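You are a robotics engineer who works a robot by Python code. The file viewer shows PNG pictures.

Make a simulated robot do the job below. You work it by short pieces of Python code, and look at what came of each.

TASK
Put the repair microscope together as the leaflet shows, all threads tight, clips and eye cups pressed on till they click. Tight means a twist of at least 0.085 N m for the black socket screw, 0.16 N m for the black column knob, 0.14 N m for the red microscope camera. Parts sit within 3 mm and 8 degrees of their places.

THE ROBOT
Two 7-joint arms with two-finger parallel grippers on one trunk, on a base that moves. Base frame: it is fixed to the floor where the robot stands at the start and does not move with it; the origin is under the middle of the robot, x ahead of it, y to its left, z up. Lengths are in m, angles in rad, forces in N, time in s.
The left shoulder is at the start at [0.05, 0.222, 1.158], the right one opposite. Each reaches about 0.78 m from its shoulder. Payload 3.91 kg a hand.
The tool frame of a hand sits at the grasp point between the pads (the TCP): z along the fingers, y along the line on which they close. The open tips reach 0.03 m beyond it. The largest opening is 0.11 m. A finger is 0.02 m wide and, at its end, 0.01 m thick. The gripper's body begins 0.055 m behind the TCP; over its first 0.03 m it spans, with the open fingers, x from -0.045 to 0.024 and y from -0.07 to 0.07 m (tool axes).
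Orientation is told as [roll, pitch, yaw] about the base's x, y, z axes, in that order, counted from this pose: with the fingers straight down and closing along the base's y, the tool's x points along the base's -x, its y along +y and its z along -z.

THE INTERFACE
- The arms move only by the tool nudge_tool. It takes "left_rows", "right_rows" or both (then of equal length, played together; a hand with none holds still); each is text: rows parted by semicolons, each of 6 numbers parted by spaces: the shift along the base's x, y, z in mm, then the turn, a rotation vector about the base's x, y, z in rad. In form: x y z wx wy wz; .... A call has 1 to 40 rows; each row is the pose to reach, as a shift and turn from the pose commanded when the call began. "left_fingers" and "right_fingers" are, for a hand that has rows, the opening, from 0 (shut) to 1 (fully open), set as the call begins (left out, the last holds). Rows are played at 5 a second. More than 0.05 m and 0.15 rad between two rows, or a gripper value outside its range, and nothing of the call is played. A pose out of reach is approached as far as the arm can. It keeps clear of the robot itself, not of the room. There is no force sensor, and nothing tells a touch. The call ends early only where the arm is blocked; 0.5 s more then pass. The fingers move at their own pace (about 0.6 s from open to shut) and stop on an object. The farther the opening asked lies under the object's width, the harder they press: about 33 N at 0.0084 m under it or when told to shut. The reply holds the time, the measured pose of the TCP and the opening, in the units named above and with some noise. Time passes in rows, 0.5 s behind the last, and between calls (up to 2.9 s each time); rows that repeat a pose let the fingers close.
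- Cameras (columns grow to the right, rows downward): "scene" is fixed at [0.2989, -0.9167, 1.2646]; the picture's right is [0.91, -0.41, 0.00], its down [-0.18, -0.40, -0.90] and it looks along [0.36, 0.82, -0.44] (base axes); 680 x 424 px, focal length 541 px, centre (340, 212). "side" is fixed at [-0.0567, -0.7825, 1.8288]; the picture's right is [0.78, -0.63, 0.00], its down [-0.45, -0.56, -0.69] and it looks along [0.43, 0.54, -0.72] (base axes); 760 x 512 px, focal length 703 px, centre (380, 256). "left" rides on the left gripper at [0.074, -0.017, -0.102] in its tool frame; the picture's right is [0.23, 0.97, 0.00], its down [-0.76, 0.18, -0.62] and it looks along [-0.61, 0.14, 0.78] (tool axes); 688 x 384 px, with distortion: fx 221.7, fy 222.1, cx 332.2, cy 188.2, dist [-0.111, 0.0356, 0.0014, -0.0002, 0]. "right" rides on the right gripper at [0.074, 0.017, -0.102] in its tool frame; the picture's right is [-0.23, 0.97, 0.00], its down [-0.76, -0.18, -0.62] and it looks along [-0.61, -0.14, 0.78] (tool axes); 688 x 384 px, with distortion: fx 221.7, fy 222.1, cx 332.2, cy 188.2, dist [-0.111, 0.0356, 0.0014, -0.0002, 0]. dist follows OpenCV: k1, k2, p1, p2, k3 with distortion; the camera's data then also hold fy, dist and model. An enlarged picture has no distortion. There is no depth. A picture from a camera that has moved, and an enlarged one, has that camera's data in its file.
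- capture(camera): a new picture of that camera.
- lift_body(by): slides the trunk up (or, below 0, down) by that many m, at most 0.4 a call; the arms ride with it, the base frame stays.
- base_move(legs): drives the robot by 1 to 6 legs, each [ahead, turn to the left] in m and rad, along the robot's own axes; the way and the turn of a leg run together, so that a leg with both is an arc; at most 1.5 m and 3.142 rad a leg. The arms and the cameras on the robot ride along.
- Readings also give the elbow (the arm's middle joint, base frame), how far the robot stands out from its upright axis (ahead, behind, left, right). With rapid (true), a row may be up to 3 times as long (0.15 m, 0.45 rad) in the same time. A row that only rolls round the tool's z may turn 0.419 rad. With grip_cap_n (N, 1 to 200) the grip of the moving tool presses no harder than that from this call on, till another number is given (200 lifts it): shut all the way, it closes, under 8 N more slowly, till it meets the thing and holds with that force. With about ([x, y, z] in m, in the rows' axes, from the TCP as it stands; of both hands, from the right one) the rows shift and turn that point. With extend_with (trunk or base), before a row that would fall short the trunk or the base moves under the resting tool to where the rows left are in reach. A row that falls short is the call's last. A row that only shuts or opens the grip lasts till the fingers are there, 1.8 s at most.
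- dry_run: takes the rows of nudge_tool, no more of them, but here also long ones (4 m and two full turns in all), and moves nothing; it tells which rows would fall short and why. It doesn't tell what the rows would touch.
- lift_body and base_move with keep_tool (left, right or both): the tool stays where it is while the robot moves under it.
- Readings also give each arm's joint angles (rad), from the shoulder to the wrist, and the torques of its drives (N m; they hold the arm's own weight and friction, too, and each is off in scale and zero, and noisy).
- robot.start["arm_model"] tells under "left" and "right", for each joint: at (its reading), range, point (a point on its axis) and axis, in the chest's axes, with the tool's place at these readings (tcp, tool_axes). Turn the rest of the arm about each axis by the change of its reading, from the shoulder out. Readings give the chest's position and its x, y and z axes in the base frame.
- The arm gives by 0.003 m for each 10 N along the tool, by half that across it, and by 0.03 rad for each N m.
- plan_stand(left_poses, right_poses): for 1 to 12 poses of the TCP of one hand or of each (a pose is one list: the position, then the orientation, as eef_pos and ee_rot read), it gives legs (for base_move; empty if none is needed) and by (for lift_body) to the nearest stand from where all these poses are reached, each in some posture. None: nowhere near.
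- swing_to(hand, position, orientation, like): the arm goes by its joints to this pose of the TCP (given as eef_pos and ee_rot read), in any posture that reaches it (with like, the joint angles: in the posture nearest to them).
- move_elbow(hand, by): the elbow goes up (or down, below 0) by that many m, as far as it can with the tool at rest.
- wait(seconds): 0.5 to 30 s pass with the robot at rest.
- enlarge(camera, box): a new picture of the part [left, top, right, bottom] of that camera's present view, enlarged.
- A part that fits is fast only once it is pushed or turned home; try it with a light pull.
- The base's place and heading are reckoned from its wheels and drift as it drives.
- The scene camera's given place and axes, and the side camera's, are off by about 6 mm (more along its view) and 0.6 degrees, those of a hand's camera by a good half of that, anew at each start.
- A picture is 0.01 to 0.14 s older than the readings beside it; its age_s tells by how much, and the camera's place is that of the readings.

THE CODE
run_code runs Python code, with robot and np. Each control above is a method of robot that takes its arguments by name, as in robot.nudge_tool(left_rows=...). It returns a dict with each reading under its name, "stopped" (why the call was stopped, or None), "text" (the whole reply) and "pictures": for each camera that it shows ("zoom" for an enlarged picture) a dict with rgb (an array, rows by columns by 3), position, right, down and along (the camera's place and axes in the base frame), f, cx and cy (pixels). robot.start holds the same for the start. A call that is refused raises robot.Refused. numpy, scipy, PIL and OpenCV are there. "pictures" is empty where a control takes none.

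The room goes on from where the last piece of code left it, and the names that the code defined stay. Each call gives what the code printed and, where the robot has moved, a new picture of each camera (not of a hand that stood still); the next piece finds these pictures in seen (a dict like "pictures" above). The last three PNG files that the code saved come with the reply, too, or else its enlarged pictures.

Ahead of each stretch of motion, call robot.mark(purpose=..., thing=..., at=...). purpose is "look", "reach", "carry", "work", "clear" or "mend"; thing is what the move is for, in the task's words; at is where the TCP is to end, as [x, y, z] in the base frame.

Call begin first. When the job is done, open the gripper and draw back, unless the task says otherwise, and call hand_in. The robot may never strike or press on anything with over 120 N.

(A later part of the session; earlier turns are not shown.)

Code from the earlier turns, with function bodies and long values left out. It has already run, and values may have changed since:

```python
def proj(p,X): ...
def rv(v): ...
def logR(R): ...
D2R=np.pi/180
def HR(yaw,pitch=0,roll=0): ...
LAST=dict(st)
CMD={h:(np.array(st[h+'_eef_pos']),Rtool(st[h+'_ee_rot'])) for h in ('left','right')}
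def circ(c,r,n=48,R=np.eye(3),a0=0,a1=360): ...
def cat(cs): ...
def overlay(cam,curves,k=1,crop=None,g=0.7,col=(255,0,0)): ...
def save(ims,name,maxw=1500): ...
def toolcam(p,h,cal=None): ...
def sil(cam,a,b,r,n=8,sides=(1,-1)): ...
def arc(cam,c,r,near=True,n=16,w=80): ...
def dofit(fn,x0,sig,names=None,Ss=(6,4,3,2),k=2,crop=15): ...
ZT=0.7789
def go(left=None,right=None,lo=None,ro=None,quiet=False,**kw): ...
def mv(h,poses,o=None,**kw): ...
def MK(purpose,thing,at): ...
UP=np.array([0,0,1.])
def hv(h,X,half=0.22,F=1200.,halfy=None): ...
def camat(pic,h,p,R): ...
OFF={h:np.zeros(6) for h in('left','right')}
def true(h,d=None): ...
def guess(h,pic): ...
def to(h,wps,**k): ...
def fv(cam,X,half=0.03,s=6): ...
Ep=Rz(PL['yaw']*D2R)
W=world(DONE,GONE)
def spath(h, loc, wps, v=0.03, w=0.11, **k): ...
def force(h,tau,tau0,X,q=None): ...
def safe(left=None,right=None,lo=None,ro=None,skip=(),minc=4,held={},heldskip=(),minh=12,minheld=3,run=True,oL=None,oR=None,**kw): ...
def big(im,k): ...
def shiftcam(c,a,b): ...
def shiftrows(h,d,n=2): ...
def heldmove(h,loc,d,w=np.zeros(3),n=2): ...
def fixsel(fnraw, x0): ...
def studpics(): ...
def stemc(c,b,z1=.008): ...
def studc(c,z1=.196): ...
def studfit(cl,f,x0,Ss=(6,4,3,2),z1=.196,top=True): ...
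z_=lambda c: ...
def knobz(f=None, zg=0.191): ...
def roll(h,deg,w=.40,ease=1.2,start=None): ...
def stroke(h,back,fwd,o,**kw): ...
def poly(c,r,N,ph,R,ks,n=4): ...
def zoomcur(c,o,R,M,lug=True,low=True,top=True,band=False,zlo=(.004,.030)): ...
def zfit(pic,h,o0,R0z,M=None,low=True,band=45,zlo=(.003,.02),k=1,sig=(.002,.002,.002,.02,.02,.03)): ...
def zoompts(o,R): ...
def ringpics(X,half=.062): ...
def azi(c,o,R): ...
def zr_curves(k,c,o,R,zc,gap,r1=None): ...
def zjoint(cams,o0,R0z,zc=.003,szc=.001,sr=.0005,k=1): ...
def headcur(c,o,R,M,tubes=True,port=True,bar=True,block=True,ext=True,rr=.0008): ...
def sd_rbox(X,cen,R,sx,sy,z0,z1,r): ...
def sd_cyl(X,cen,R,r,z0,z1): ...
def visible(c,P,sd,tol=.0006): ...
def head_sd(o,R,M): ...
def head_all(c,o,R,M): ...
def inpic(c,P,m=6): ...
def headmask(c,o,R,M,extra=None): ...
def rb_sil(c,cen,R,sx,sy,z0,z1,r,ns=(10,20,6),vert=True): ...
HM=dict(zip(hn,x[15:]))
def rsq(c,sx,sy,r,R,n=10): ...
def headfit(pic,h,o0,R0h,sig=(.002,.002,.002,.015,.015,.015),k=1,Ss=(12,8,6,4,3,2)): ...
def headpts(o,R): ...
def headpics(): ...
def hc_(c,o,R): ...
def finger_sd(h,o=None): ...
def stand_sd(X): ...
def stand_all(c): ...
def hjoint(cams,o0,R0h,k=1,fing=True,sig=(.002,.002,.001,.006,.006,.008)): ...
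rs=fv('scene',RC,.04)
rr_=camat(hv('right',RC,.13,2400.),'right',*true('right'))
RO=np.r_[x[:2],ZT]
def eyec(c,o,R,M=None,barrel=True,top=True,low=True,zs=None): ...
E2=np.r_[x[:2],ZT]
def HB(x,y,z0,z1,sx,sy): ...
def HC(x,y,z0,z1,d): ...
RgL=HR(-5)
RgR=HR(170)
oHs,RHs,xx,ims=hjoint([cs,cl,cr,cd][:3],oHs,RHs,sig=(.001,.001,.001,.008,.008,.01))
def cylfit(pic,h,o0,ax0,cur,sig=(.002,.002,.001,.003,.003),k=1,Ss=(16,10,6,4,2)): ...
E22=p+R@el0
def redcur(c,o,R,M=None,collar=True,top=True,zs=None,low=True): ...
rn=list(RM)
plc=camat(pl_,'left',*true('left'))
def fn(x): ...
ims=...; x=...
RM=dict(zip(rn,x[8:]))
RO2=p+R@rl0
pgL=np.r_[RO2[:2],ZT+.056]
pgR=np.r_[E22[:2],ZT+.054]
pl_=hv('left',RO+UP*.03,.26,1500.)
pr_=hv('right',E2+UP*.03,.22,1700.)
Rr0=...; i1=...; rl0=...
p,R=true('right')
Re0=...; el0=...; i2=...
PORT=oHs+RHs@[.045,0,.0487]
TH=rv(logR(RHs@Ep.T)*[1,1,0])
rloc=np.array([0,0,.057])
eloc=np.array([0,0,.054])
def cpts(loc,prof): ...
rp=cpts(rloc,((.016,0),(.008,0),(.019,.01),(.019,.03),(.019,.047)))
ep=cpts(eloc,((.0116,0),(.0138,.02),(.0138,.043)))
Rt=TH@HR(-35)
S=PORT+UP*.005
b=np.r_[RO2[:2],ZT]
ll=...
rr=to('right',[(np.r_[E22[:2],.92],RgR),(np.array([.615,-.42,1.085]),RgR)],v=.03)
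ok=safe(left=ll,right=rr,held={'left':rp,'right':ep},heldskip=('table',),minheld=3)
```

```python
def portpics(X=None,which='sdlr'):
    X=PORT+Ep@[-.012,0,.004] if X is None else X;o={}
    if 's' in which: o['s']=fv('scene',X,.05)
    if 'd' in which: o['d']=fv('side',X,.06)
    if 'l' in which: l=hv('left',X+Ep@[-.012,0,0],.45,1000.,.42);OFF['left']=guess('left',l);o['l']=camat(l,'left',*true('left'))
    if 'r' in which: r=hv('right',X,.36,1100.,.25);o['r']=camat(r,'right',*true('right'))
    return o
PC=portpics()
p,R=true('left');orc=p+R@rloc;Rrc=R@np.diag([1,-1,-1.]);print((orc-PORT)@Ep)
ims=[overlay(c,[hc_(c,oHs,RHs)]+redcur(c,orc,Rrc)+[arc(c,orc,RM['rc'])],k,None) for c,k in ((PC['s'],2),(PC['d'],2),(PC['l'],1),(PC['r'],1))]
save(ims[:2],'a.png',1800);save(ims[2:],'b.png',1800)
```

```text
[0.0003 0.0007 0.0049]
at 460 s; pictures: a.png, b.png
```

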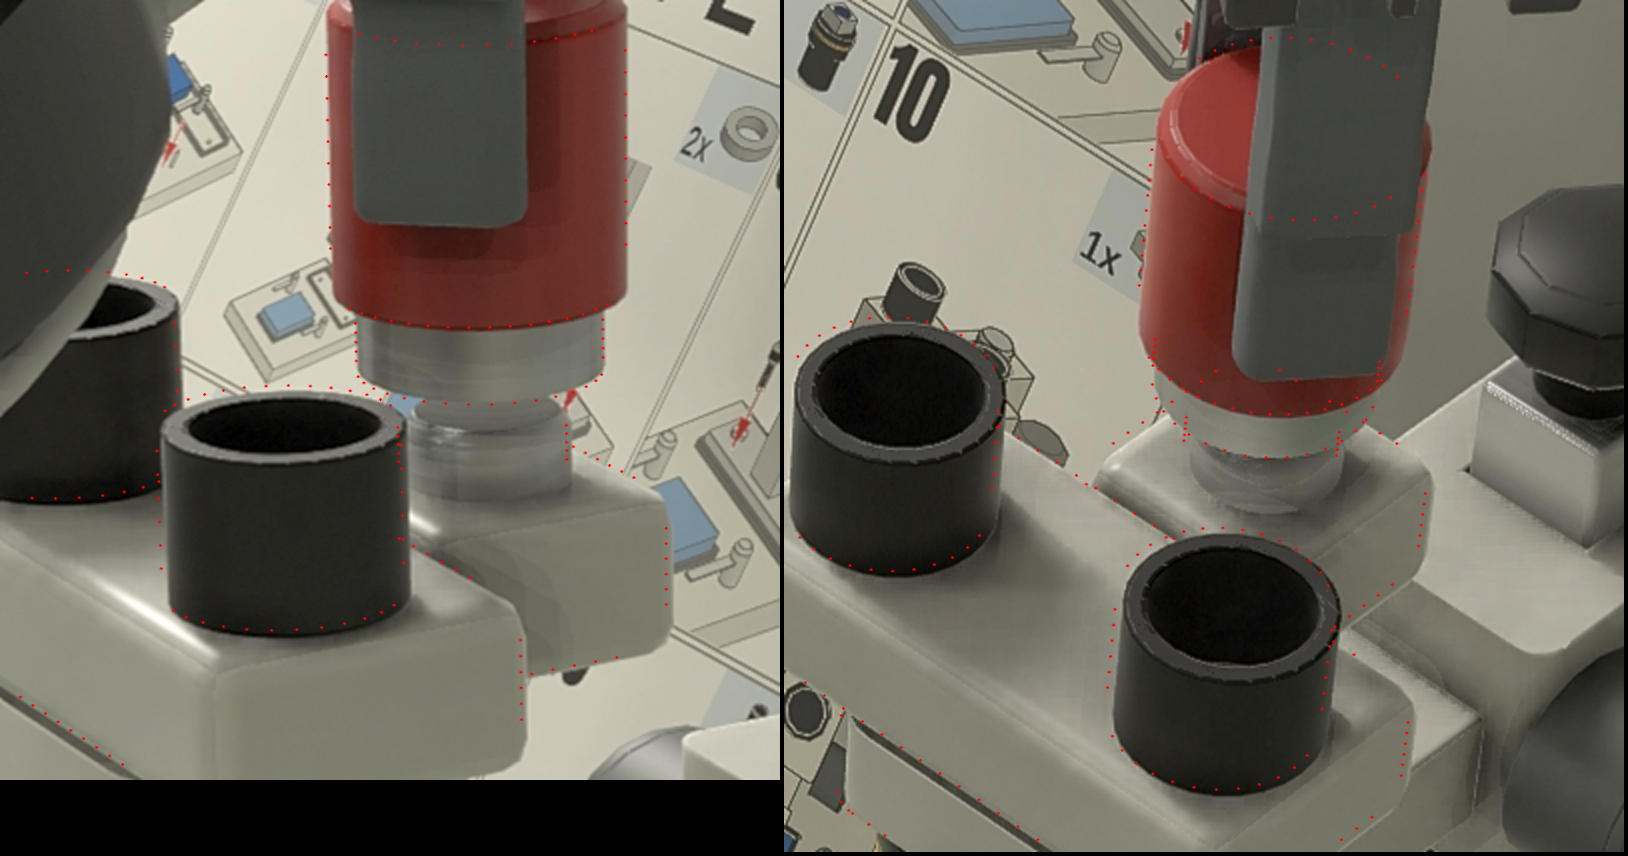

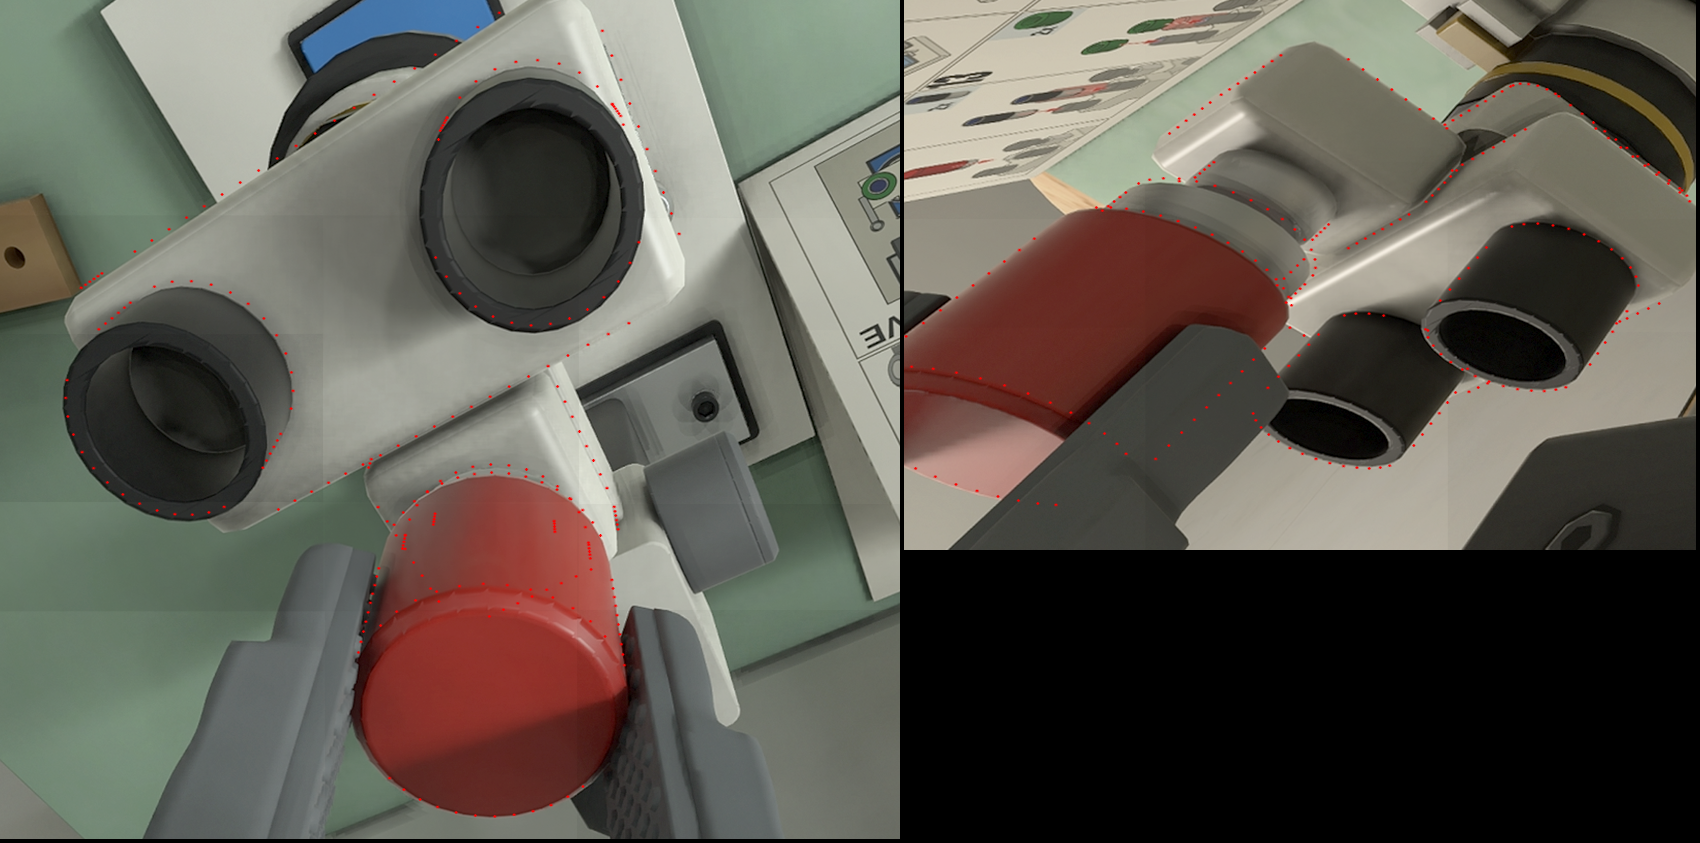

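```python
def frameZ(a):
    a=a/np.linalg.norm(a);e=Ep[:,0]-a*(a@Ep[:,0]);e/=np.linalg.norm(e);return np.c_[e,np.cross(a,e),a]
def prof_sd(o,R,prof): return lambda X:np.min([sd_cyl(X,o,R,r,z0,z1) for r,z0,z1 in prof],0)
def red_prof(): return [(RM['rc'],0,RM['z0']),(RM['r'],RM['z0'],RM['z1']-.0015)]
def red_all(c,o,R): return cat(redcur(c,o,R)+[circ(o,RM['rc'],16,R,a0=azi(c,o,R)-65,a1=azi(c,o,R)+65)])
def pjoint(PC,o0,R0p,allf,prof,ref,hands=('left',),fixed=(),sig=(.002,.002,.001,.02,.02),hsig=(.004,.004,.006),k=1,Ss=(12,8,5,3,2),occ={},own=None):
    # part (o0,R0p) and head rotation about its socket, with a free shift for each camera; ref: point in head axes
    global oHs,RHs
    fs=[finger_sd(h) for h in hands];hsd=head_sd(oHs,RHs,HM);psd=prof_sd(o0,R0p,prof);keys=list(PC);ms={};FS=[prof_sd(o_,R_,pf) for o_,R_,af,pf in fixed]
    base=lambda X:np.min([f(X)-.001 for f in fs]+[stand_sd(X)]+[f(X)-.0003 for f in FS],0)
    for kk in keys:
        c=PC[kk];m=headmask(c,oHs,RHs,HM,extra=lambda X:np.minimum(base(X),psd(X)-.001));P,T=allf(c,o0,R0p)
        m2=visible(c,P,lambda X:np.min([base(X),hsd(X)-.001,psd(X)],0))&inpic(c,P);m3=[]
        for j,(o_,R_,af,pf) in enumerate(fixed):
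            Q,_=af(c,o_,R_);m3.append(visible(c,Q,lambda X:np.min([f(X)-.001 for f in fs]+[hsd(X),psd(X)-.001]+[f(X) for f in FS],0))&inpic(c,Q))
        if kk in occ:
            m&=~occ[kk](proj(c,head_all(c,oHs,RHs,HM)[0]));m2&=~occ[kk](proj(c,P))
        ms[kk]=(m,m2,m3)
    Cn=oHs+RHs@ref
    def poses(x):
        dR=rv(Ep@x[5:8]);return o0+Ep@x[:3],rv(Ep@[x[3],x[4],0])@R0p,Cn+dR@(oHs-Cn),dR@RHs,dR
    def fn(x):
        o,R,oh,Rh,dR=poses(x);out=[]
        for i,kk in enumerate(keys):
            c=shiftcam(PC[kk],*x[8+2*i:10+2*i]);P,T,v=head_all(c,oh,Rh,HM);Q,U=allf(c,o,R);m,m2,m3=ms[kk];cs=[(P[m],T[m]),(Q[m2],U[m2])]
            for (o_,R_,af,pf),mm in zip(fixed,m3): Q,U=af(c,Cn+dR@(o_-Cn),dR@R_);cs.append((Q[mm],U[mm]))
            out.append((c,cat(cs)))
        return out
    x,ims=dofit(fn,np.zeros(8+2*len(keys)),list(sig)+list(hsig)+[.001]*2*len(keys),'x y z rx ry hx hy hz '+' '.join(kk+j for kk in keys for j in 'ab'),Ss=Ss,k=k)
    o,R,oh,Rh,dR=poses(x);d=(o-Cn)@Rh;t=np.cross(Rh[:,2],R[:,2])@Ep
    print('part rel. ref mm',np.round(d*1000,2),'tilt rel. head mrad',np.round(t[:2]*1000,1),'head mrad',np.round(logR(Ep.T@Rh)*1000,1))
    return dict(o=o,R=R,oh=oh,Rh=Rh,d=d,t=t,x=x,ims=ims)
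PREF=np.array([.045,0,.0487]);occS={'s':lambda u:(u[:,0]<95)&(u[:,1]<215)}
J=pjoint(PC,orc,frameZ(Rrc[:,2]),red_all,red_prof(),PREF,occ=occS)
save([big(J['ims'][0],1.8),big(J['ims'][1],1.8)],'a.png',1800);save(J['ims'][2:],'b.png',1800)
print('axis in tool',true('left')[1].T@J['R'][:,2],(J['o']-true('left')[0])@true('left')[1])
```

```text
{'inl': 0.74, 'rms': 0.4} x=-0.0004 y=0.0006 z=0.0004 rx=0.0029 ry=-0.0000 hx=-0.0002 hy=-0.0016 hz=0.0001 sa=-0.0008 sb=-0.0008 da=-0.0010 db=-0.0008 la=0.0003 lb=-0.0010 ra=0.0005 rb=0.0004
part rel. ref mm [-0.03  1.29  5.26] tilt rel. head mrad [3.5 2.4] head mrad [ 0.4 -8.8  7. ]
axis in tool [-0.0018 -0.0022 -1.    ] [0.0007 0.0002 0.0566]
at 460 s; pictures: a.png, b.png
```

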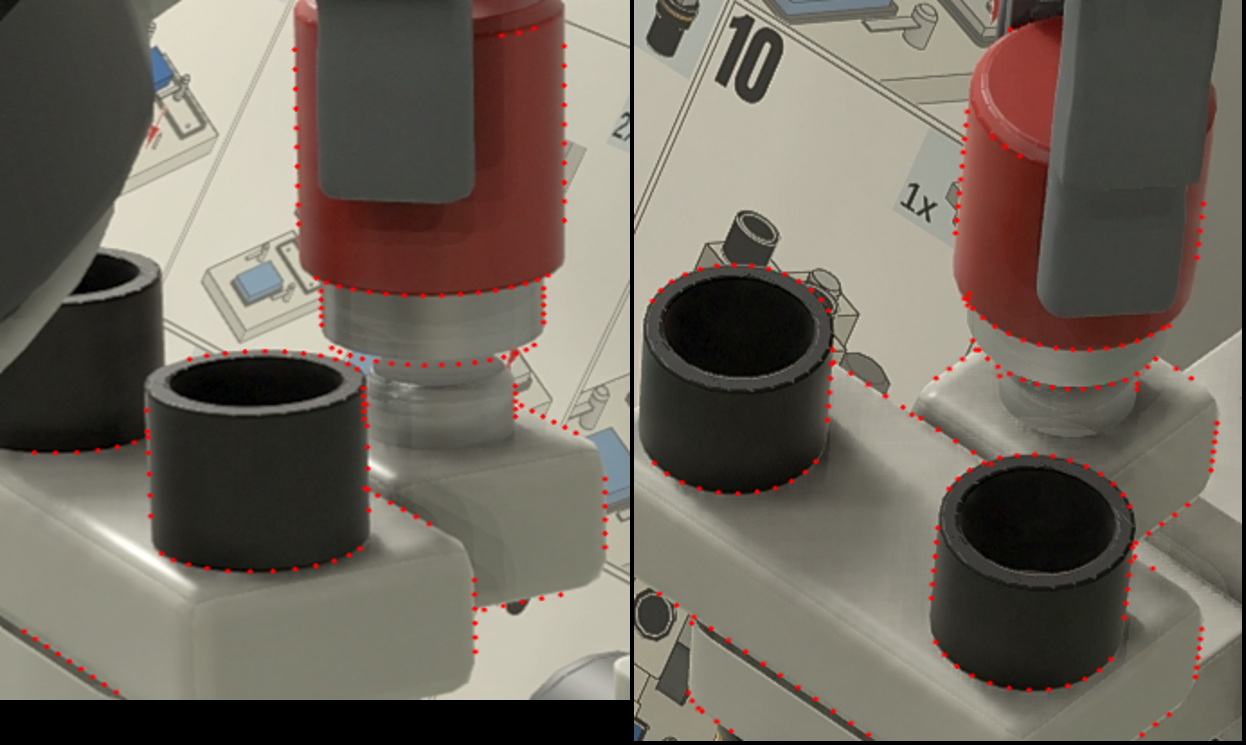

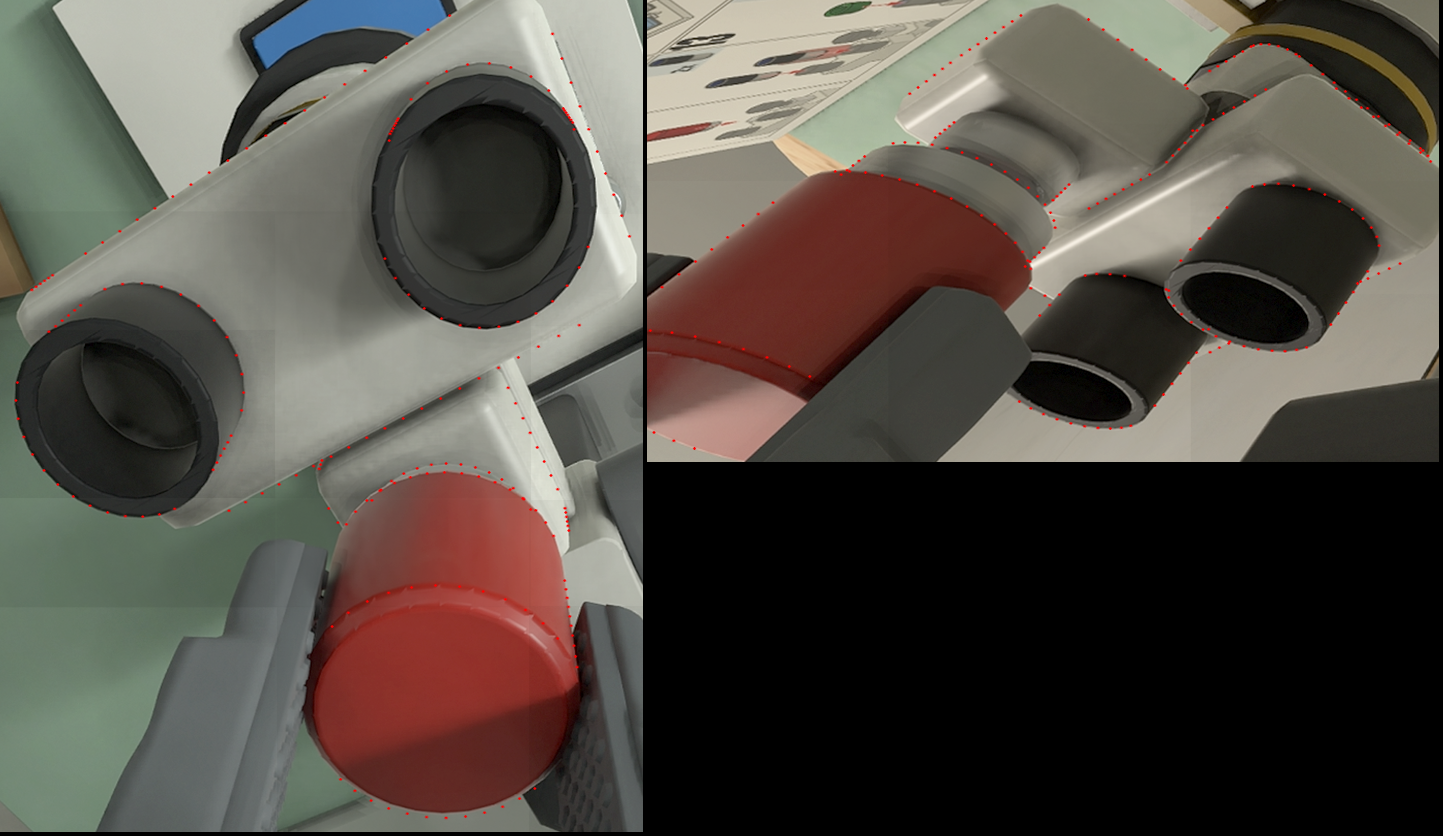

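```python
pl2=hv('left',orc+UP*.025,.26,1500.)
c=toolcam(pl2,'left');print(pl2['rgb'].shape,pl_['rgb'].shape)
im1=overlay(c,redcur(c,rl0,Rr0,collar=False),1.3,20);c0=toolcam(pl_,'left');im0=overlay(c0,redcur(c0,rl0,Rr0,collar=False),1.3,20)
save([im0,im1],'a.png')
a_,b_,i1=cylfit(pl2,'left',rl0,Rr0[:,2],lambda c,o,R:redcur(c,o,R,collar=False),sig=(.001,.001,.0007,.02,.02));print(a_,b_[:,2])
```

```text
(780, 780, 3) (780, 780, 3)
{'inl': 0.58, 'rms': 0.47} x=-0.0003 y=0.0002 z=0.0003 rx=-0.0046 ry=-0.0025
[-0.0007  0.0003  0.0577] [-0.001  -0.0044 -1.    ]
at 460 s; pictures: a.png
```

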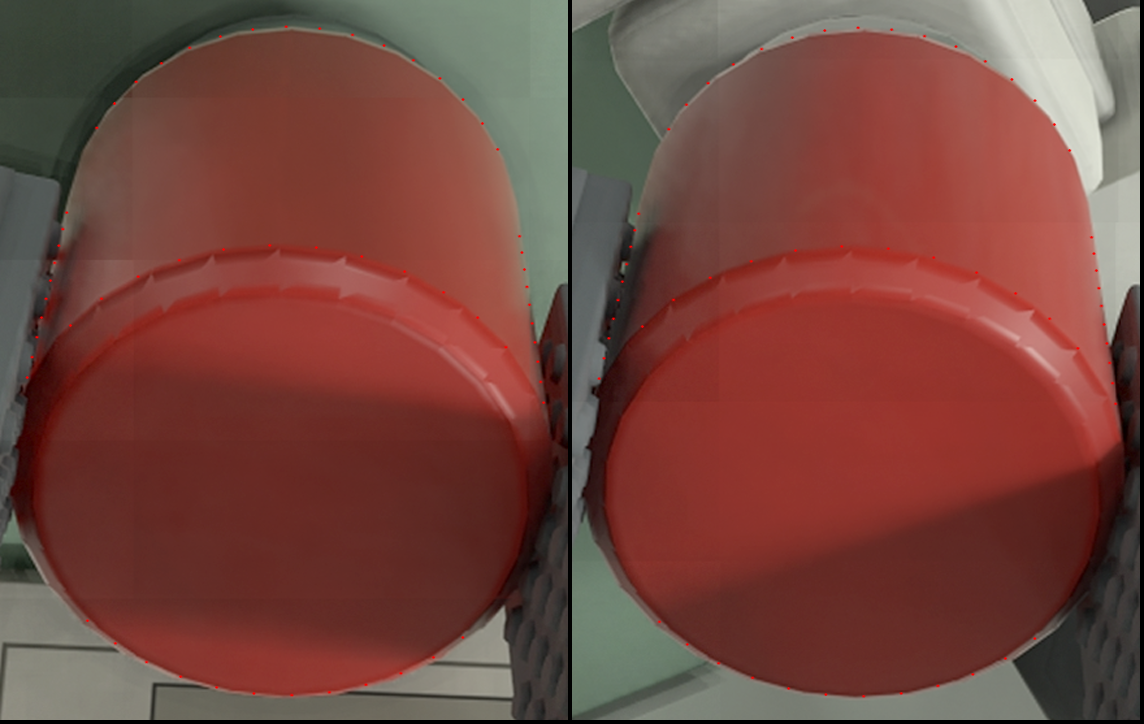

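```python
def shift3(c,a,b,d):
    q=dict(c);q['position']=c['position']+a*c['right']+b*c['down']+d*c['along'];return q
def pjoint(PC,o0,R0p,allf,prof,ref,hands=('left',),fixed=(),sig=(.002,.002,.001,.01,.01),hsig=(.004,.004,.006),k=1,Ss=(12,8,5,3,2),occ={}):
    fs=[finger_sd(h) for h in hands];hsd=head_sd(oHs,RHs,HM);psd=prof_sd(o0,R0p,prof);keys=list(PC);ms={};FS=[prof_sd(o_,R_,pf) for o_,R_,af,pf in fixed]
    base=lambda X:np.min([f(X)-.001 for f in fs]+[stand_sd(X)]+[f(X)-.0003 for f in FS],0)
    for kk in keys:
        c=PC[kk];m=headmask(c,oHs,RHs,HM,extra=lambda X:np.minimum(base(X),psd(X)-.001));P,T=allf(c,o0,R0p)
        m2=visible(c,P,lambda X:np.min([base(X),hsd(X)-.001,psd(X)+.0003],0))&inpic(c,P);m3=[]
        for j,(o_,R_,af,pf) in enumerate(fixed):
            Q,_=af(c,o_,R_);m3.append(visible(c,Q,lambda X:np.min([f(X)-.001 for f in fs]+[hsd(X),psd(X)-.001]+[f(X)+.0003 for f in FS],0))&inpic(c,Q))
        if kk in occ:
            m&=~occ[kk](proj(c,head_all(c,oHs,RHs,HM)[0]));m2&=~occ[kk](proj(c,P))
        ms[kk]=(m,m2,m3)
    Cn=oHs+RHs@ref
    def poses(x):
        dR=rv(Ep@x[5:8]);return o0+Ep@x[:3],rv(Ep@[x[3],x[4],0])@R0p,Cn+dR@(oHs-Cn),dR@RHs,dR
    def fn(x):
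        o,R,oh,Rh,dR=poses(x);out=[]
        for i,kk in enumerate(keys):
            c=shift3(PC[kk],*x[8+3*i:11+3*i]);P,T,v=head_all(c,oh,Rh,HM);Q,U=allf(c,o,R);m,m2,m3=ms[kk];cs=[(P[m],T[m]),(Q[m2],U[m2])]
            for (o_,R_,af,pf),mm in zip(fixed,m3): Q,U=af(c,Cn+dR@(o_-Cn),dR@R_);cs.append((Q[mm],U[mm]))
            out.append((c,cat(cs)))
        return out
    x,ims=dofit(fn,np.zeros(8+3*len(keys)),list(sig)+list(hsig)+[.001]*3*len(keys),'x y z rx ry hx hy hz '+' '.join(kk+j for kk in keys for j in 'abc'),Ss=Ss,k=k)
    o,R,oh,Rh,dR=poses(x);d=(o-Cn)@Rh;t=np.cross(Rh[:,2],R[:,2])@Ep
    print('part rel. ref mm',np.round(d*1000,2),'tilt rel. head mrad',np.round(t[:2]*1000,1),'head mrad',np.round(logR(Ep.T@Rh)*1000,1))
    return dict(o=o,R=R,oh=oh,Rh=Rh,d=d,t=t,x=x,ims=ims)
J=pjoint(PC,orc,frameZ(Rrc[:,2]),red_all,red_prof(),PREF,occ=occS)
J2=pjoint({k_:PC[k_] for k_ in 'sdr'},orc,frameZ(Rrc[:,2]),red_all,red_prof(),PREF,occ=occS)
save(J['ims'][2:],'b.png',1800)
```

```text
{'inl': 0.75, 'rms': 0.4} x=-0.0004 y=0.0006 z=0.0004 rx=0.0010 ry=0.0008 hx=-0.0005 hy=-0.0017 hz=0.0001 sa=-0.0008 sb=-0.0008 sc=-0.0001 da=-0.0009 db=-0.0008 dc=0.0005 la=0.0003 lb=-0.0010 lc=-0.0000 ra=0.0004 rb=0.0004 rc=0.0002
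part rel. ref mm [-0.06  1.23  5.24] tilt rel. head mrad [1.9 3.3] head mrad [ 0.2 -8.9  7. ]
{'inl': 0.78, 'rms': 0.4} x=-0.0004 y=0.0006 z=0.0004 rx=0.0024 ry=0.0015 hx=-0.0009 hy=-0.0024 hz=0.0002 sa=-0.0008 sb=-0.0007 sc=-0.0002 da=-0.0009 db=-0.0008 dc=0.0005 ra=0.0004 rb=0.0003 rc=0.0002
part rel. ref mm [-0.06  1.24  5.24] tilt rel. head mrad [3.7 4.6] head mrad [-0.3 -9.6  7. ]
at 460 s; pictures: b.png
```

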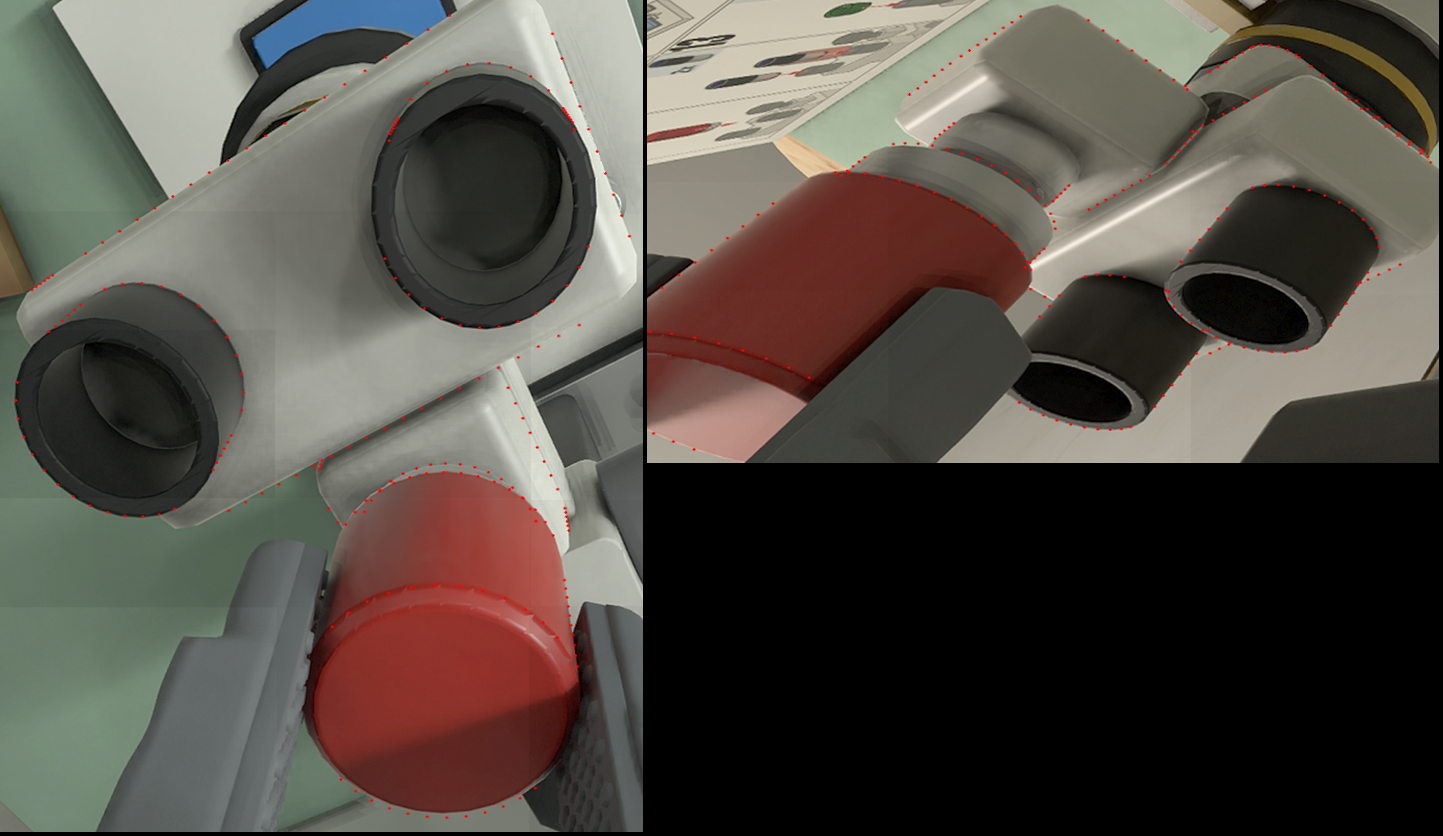

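```python
MK('carry','red microscope camera',true('left')[0]-UP*.01)
mv('left',heldmove('left',rloc,Ep@[0,-.0011,-.004],Ep@[-.002,-.002,0],2))
PC=portpics();p,R=true('left')
J=pjoint(PC,p+R@rloc,frameZ(-R[:,2]),red_all,red_prof(),PREF,occ=occS)
save([big(J['ims'][0],1.8),big(J['ims'][1],1.8)],'a.png',1800)
```

```text
t=460.8 left pos [ 0.6281 -0.1699  1.0813] err mm [ 1.5 -1.4  0.6] mrad [ 3.  2. -2.] open 0.0364 q [ 1.93 -0.08 -1.64  1.29 -1.21  1.58 -2.4 ] tau [12.55, 2.23, 5.72, -1.76, 0.01, -0.03, 0.01]
{'inl': 0.75, 'rms': 0.39} x=-0.0001 y=0.0011 z=0.0004 rx=0.0008 ry=0.0012 hx=-0.0003 hy=-0.0021 hz=-0.0010 sa=-0.0008 sb=-0.0008 sc=-0.0002 da=-0.0009 db=-0.0008 dc=0.0005 la=0.0009 lb=-0.0010 lc=0.0001 ra=0.0004 rb=0.0003 rc=0.0004
part rel. ref mm [-0.11  0.45  1.16] tilt rel. head mrad [0.1 3.1] head mrad [ 0.3 -9.3  5.8]
at 461 s; pictures: scene, left, side, a.png
```

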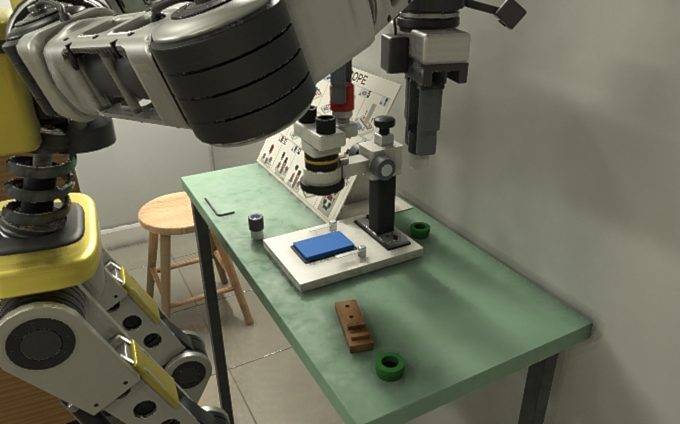

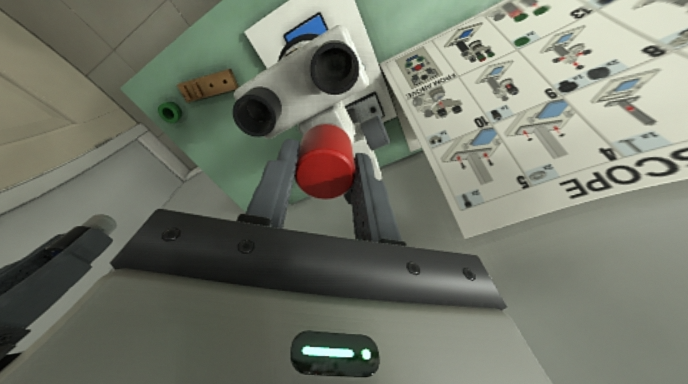

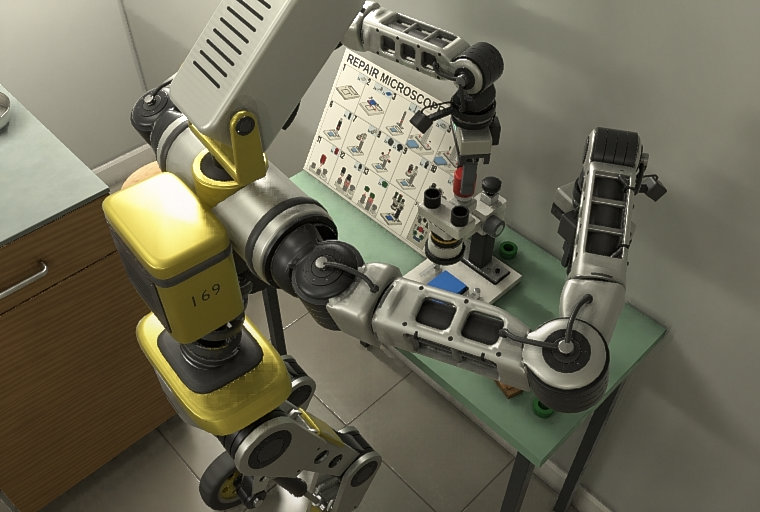

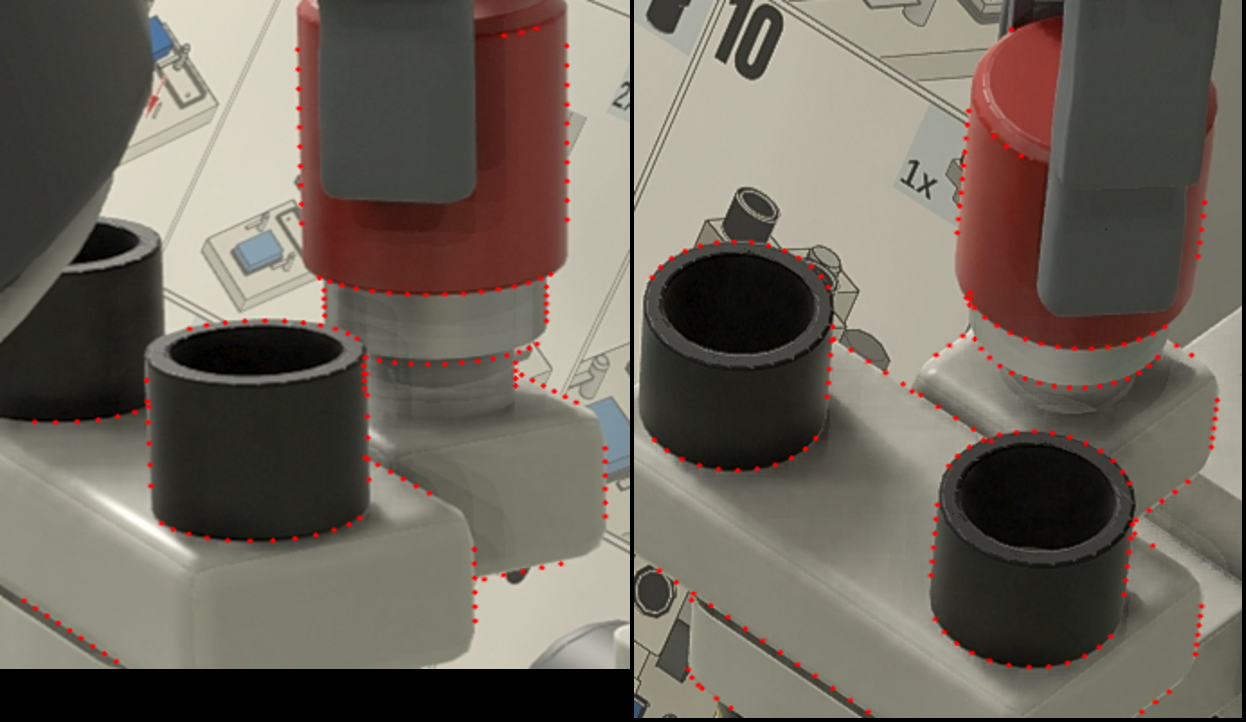

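```python
axH=J['Rh'][:,2];tauL0=np.array(LAST['left_joint torques']);p0c,R0c=CMD['left']
mv('left',[(p0c+Ep@[.0001,-.0004,0]-axH*.002,R0c),(p0c+Ep@[.0001,-.0004,0]-axH*.0052,R0c)])
print(force('left',LAST['left_joint torques'],tauL0,PORT)[0])
PC=portpics(which='sdr');p,R=true('left')
J=pjoint(PC,p+R@rloc+Ep@[0,.001,0],frameZ(-R[:,2]),red_all,red_prof(),PREF,occ=occS,sig=(.001,.001,.002,.01,.01),hsig=(.01,.01,.01))
save([big(J['ims'][0],1.8),big(J['ims'][1],1.8)],'a.png',1800)
```

```text
t=461.6 left pos [ 0.6289 -0.1701  1.0768] err mm [ 2.1 -1.2  1.3] mrad [ 3.  2. -2.] open 0.0364 q [ 1.92 -0.08 -1.65  1.3  -1.22  1.57 -2.4 ] tau [12.71, 3.05, 5.86, -1.65, 0.03, -0.01, 0.13]
[ 0.0278 -0.2503 -0.7347]
{'inl': 0.77, 'rms': 0.41} x=-0.0000 y=0.0002 z=0.0006 rx=0.0032 ry=0.0008 hx=-0.0009 hy=-0.0028 hz=0.0001 sa=-0.0007 sb=-0.0007 sc=-0.0001 da=-0.0009 db=-0.0008 dc=0.0005 ra=0.0005 rb=0.0002 rc=0.0003
part rel. ref mm [ 0.03  0.14 -3.89] tilt rel. head mrad [3.1 3.4] head mrad [ -0.3 -10.    7. ]
at 462 s; pictures: scene, left, side, a.png
```

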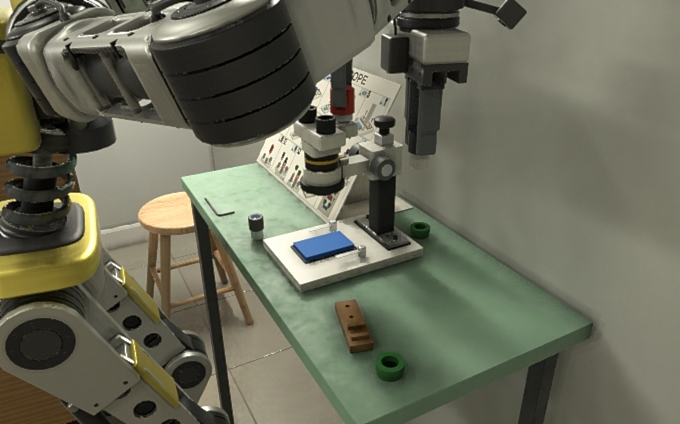

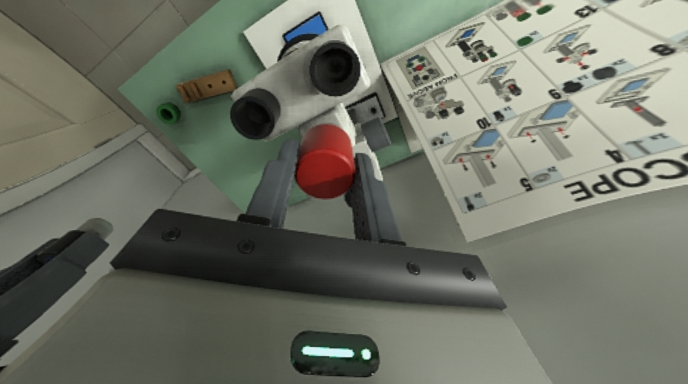

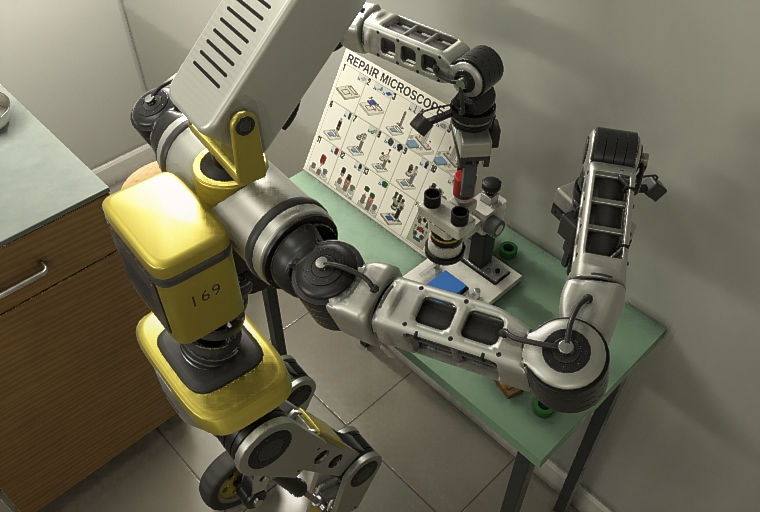

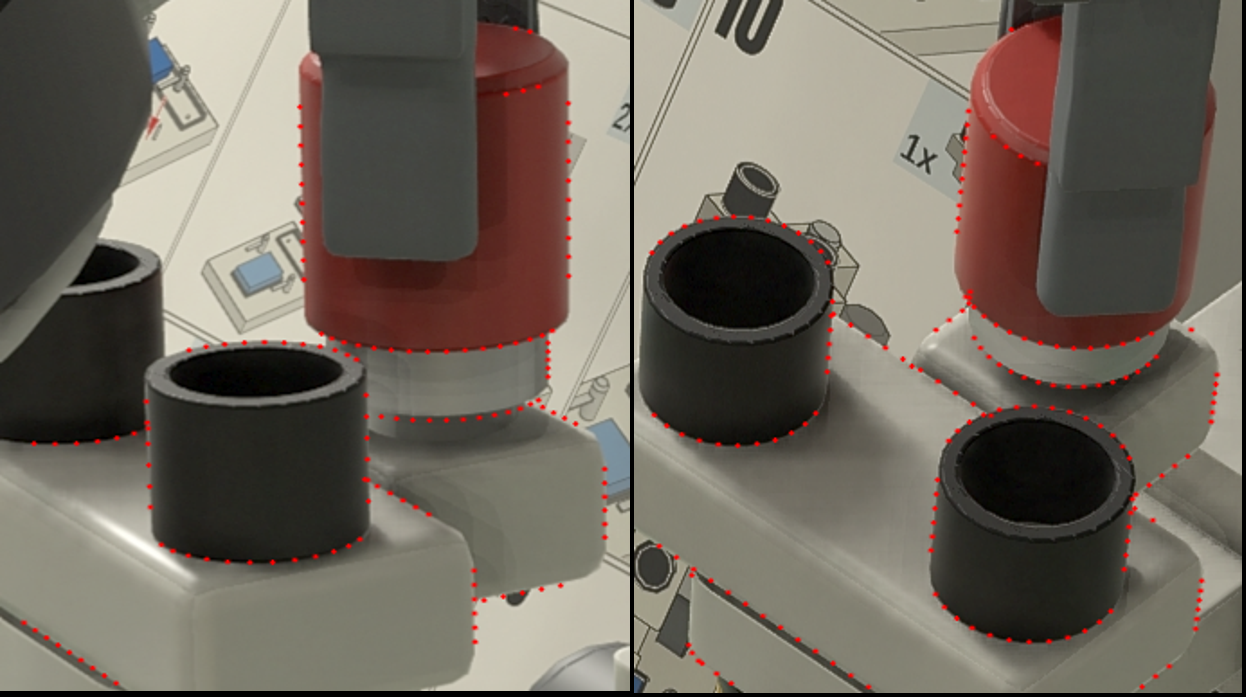

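```python
mv('left',shiftrows('left',-axH*.0025,1))
print(force('left',LAST['left_joint torques'],tauL0,PORT)[0])
def redz(which='sdr',dz=0.,**k):
    PC=portpics(which=which);p,R=true('left')
    return pjoint(PC,p+R@rloc+Ep@[0,.001,dz],frameZ(-R[:,2]),red_all,red_prof(),PREF,occ=occS,sig=(.001,.001,.002,.01,.01),hsig=(.01,.015,.015),**k)
J=redz(dz=.001)
save([big(J['ims'][0],1.8),big(J['ims'][1],1.8)],'a.png',1800)
```

```text
t=462.1 left pos [ 0.6274 -0.1696  1.0733] err mm [ 0.6 -0.7  0.3] mrad [ 3.  2. -2.] open 0.0364 q [ 1.92 -0.08 -1.65  1.3  -1.22  1.56 -2.4 ] tau [12.38, 3.31, 5.77, -1.45, 0.02, -0.05, 0.11]
[-0.0358 -0.1726 -0.1099]
{'inl': 0.77, 'rms': 0.41} x=-0.0000 y=-0.0000 z=-0.0001 rx=0.0019 ry=0.0018 hx=0.0004 hy=0.0025 hz=0.0012 sa=-0.0007 sb=-0.0008 sc=-0.0001 da=-0.0008 db=-0.0008 dc=0.0005 ra=0.0006 rb=0.0002 rc=0.0002
part rel. ref mm [ 0.06 -0.08 -6.06] tilt rel. head mrad [ 0.4 -0.9] head mrad [ 1.1 -4.7  8. ]
at 462 s; pictures: scene, side, a.png
```

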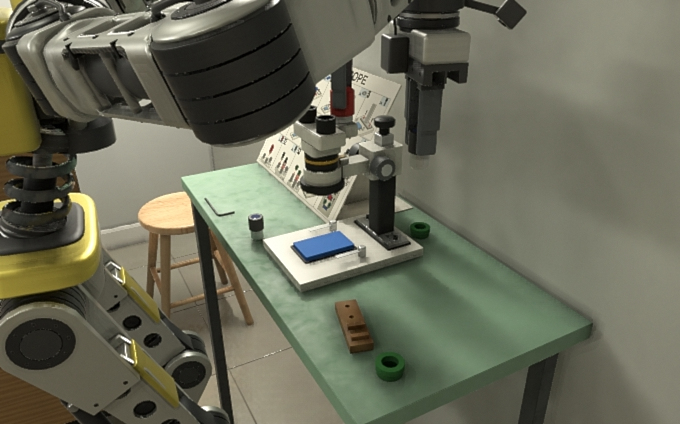

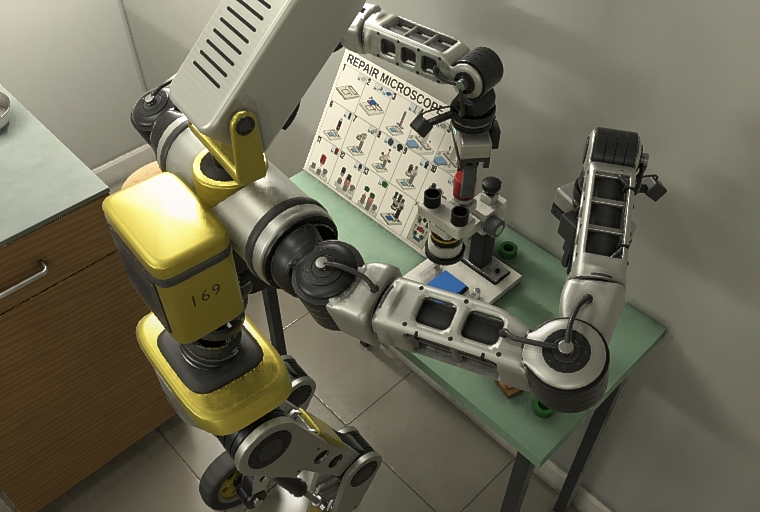

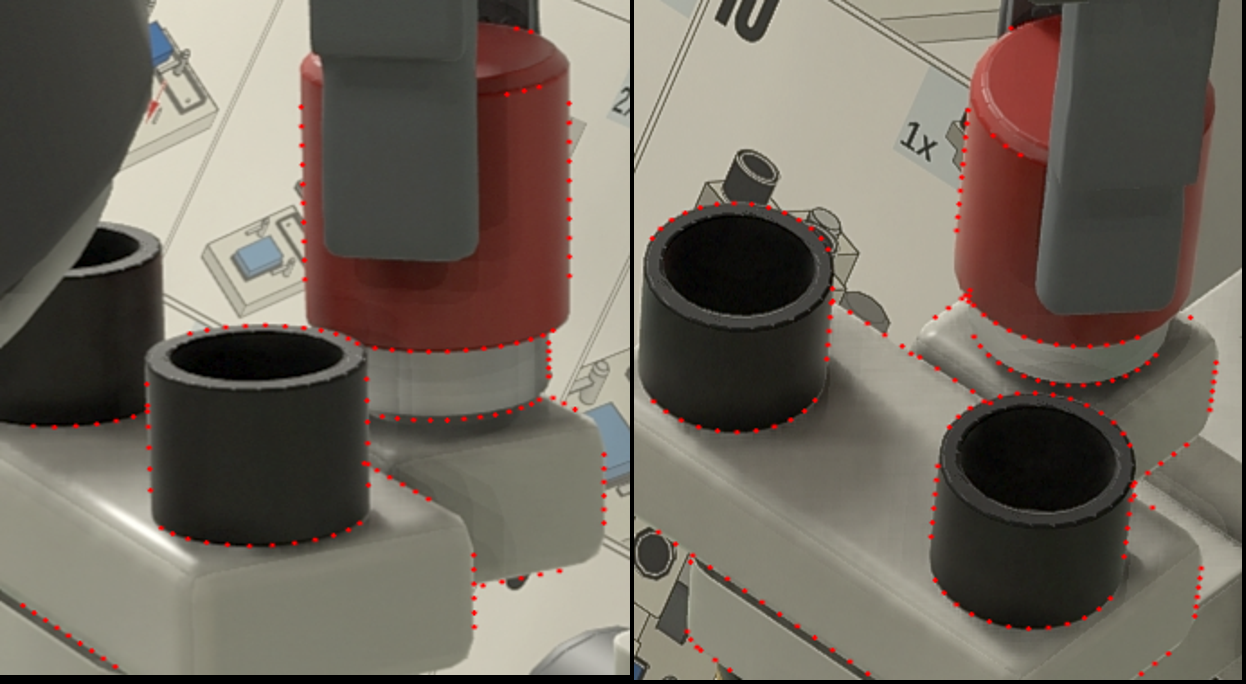

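```python
MK('work','red microscope camera',true('left')[0])
p0c,R0c=CMD['left'];q7=LAST['left_joint angles'][6];deg=(2.75-q7)/D2R;print(deg)
st=(p0c-axH*.0012,R0c);rl=roll('left',deg,start=st);n=len(rl)
rows=[st]+rl
ok=safe(left=rows,skip=('A_port',),minc=3)
J=redz(dz=.001)
save([big(J['ims'][0],1.8),big(J['ims'][1],1.8)],'a.png',1800)
```

```text
295.073264492374
left 15 rows; clear 10.0 ('tip', 'A_tubeR') row 3.0; 
hands 92 row 13; left hand would fall short: row 4, 5, 6, 7, 8, 9, 10, 11 (row 4: joint 7 at its end (1 is at the shoulder); short by 0.001 m and 0.314 rad; another posture of the arm reaches the last pose; with extend_with the robot looks for a place from which the rows are in reach)
NOT RUN
{'inl': 0.77, 'rms': 0.41} x=-0.0000 y=-0.0000 z=-0.0001 rx=0.0017 ry=0.0018 hx=0.0004 hy=0.0025 hz=0.0012 sa=-0.0007 sb=-0.0008 sc=-0.0001 da=-0.0008 db=-0.0008 dc=0.0005 ra=0.0006 rb=0.0002 rc=0.0002
part rel. ref mm [ 0.06 -0.09 -6.06] tilt rel. head mrad [ 0.3 -0.8] head mrad [ 1.  -4.7  8. ]
at 462 s; pictures: scene, side, a.png
```

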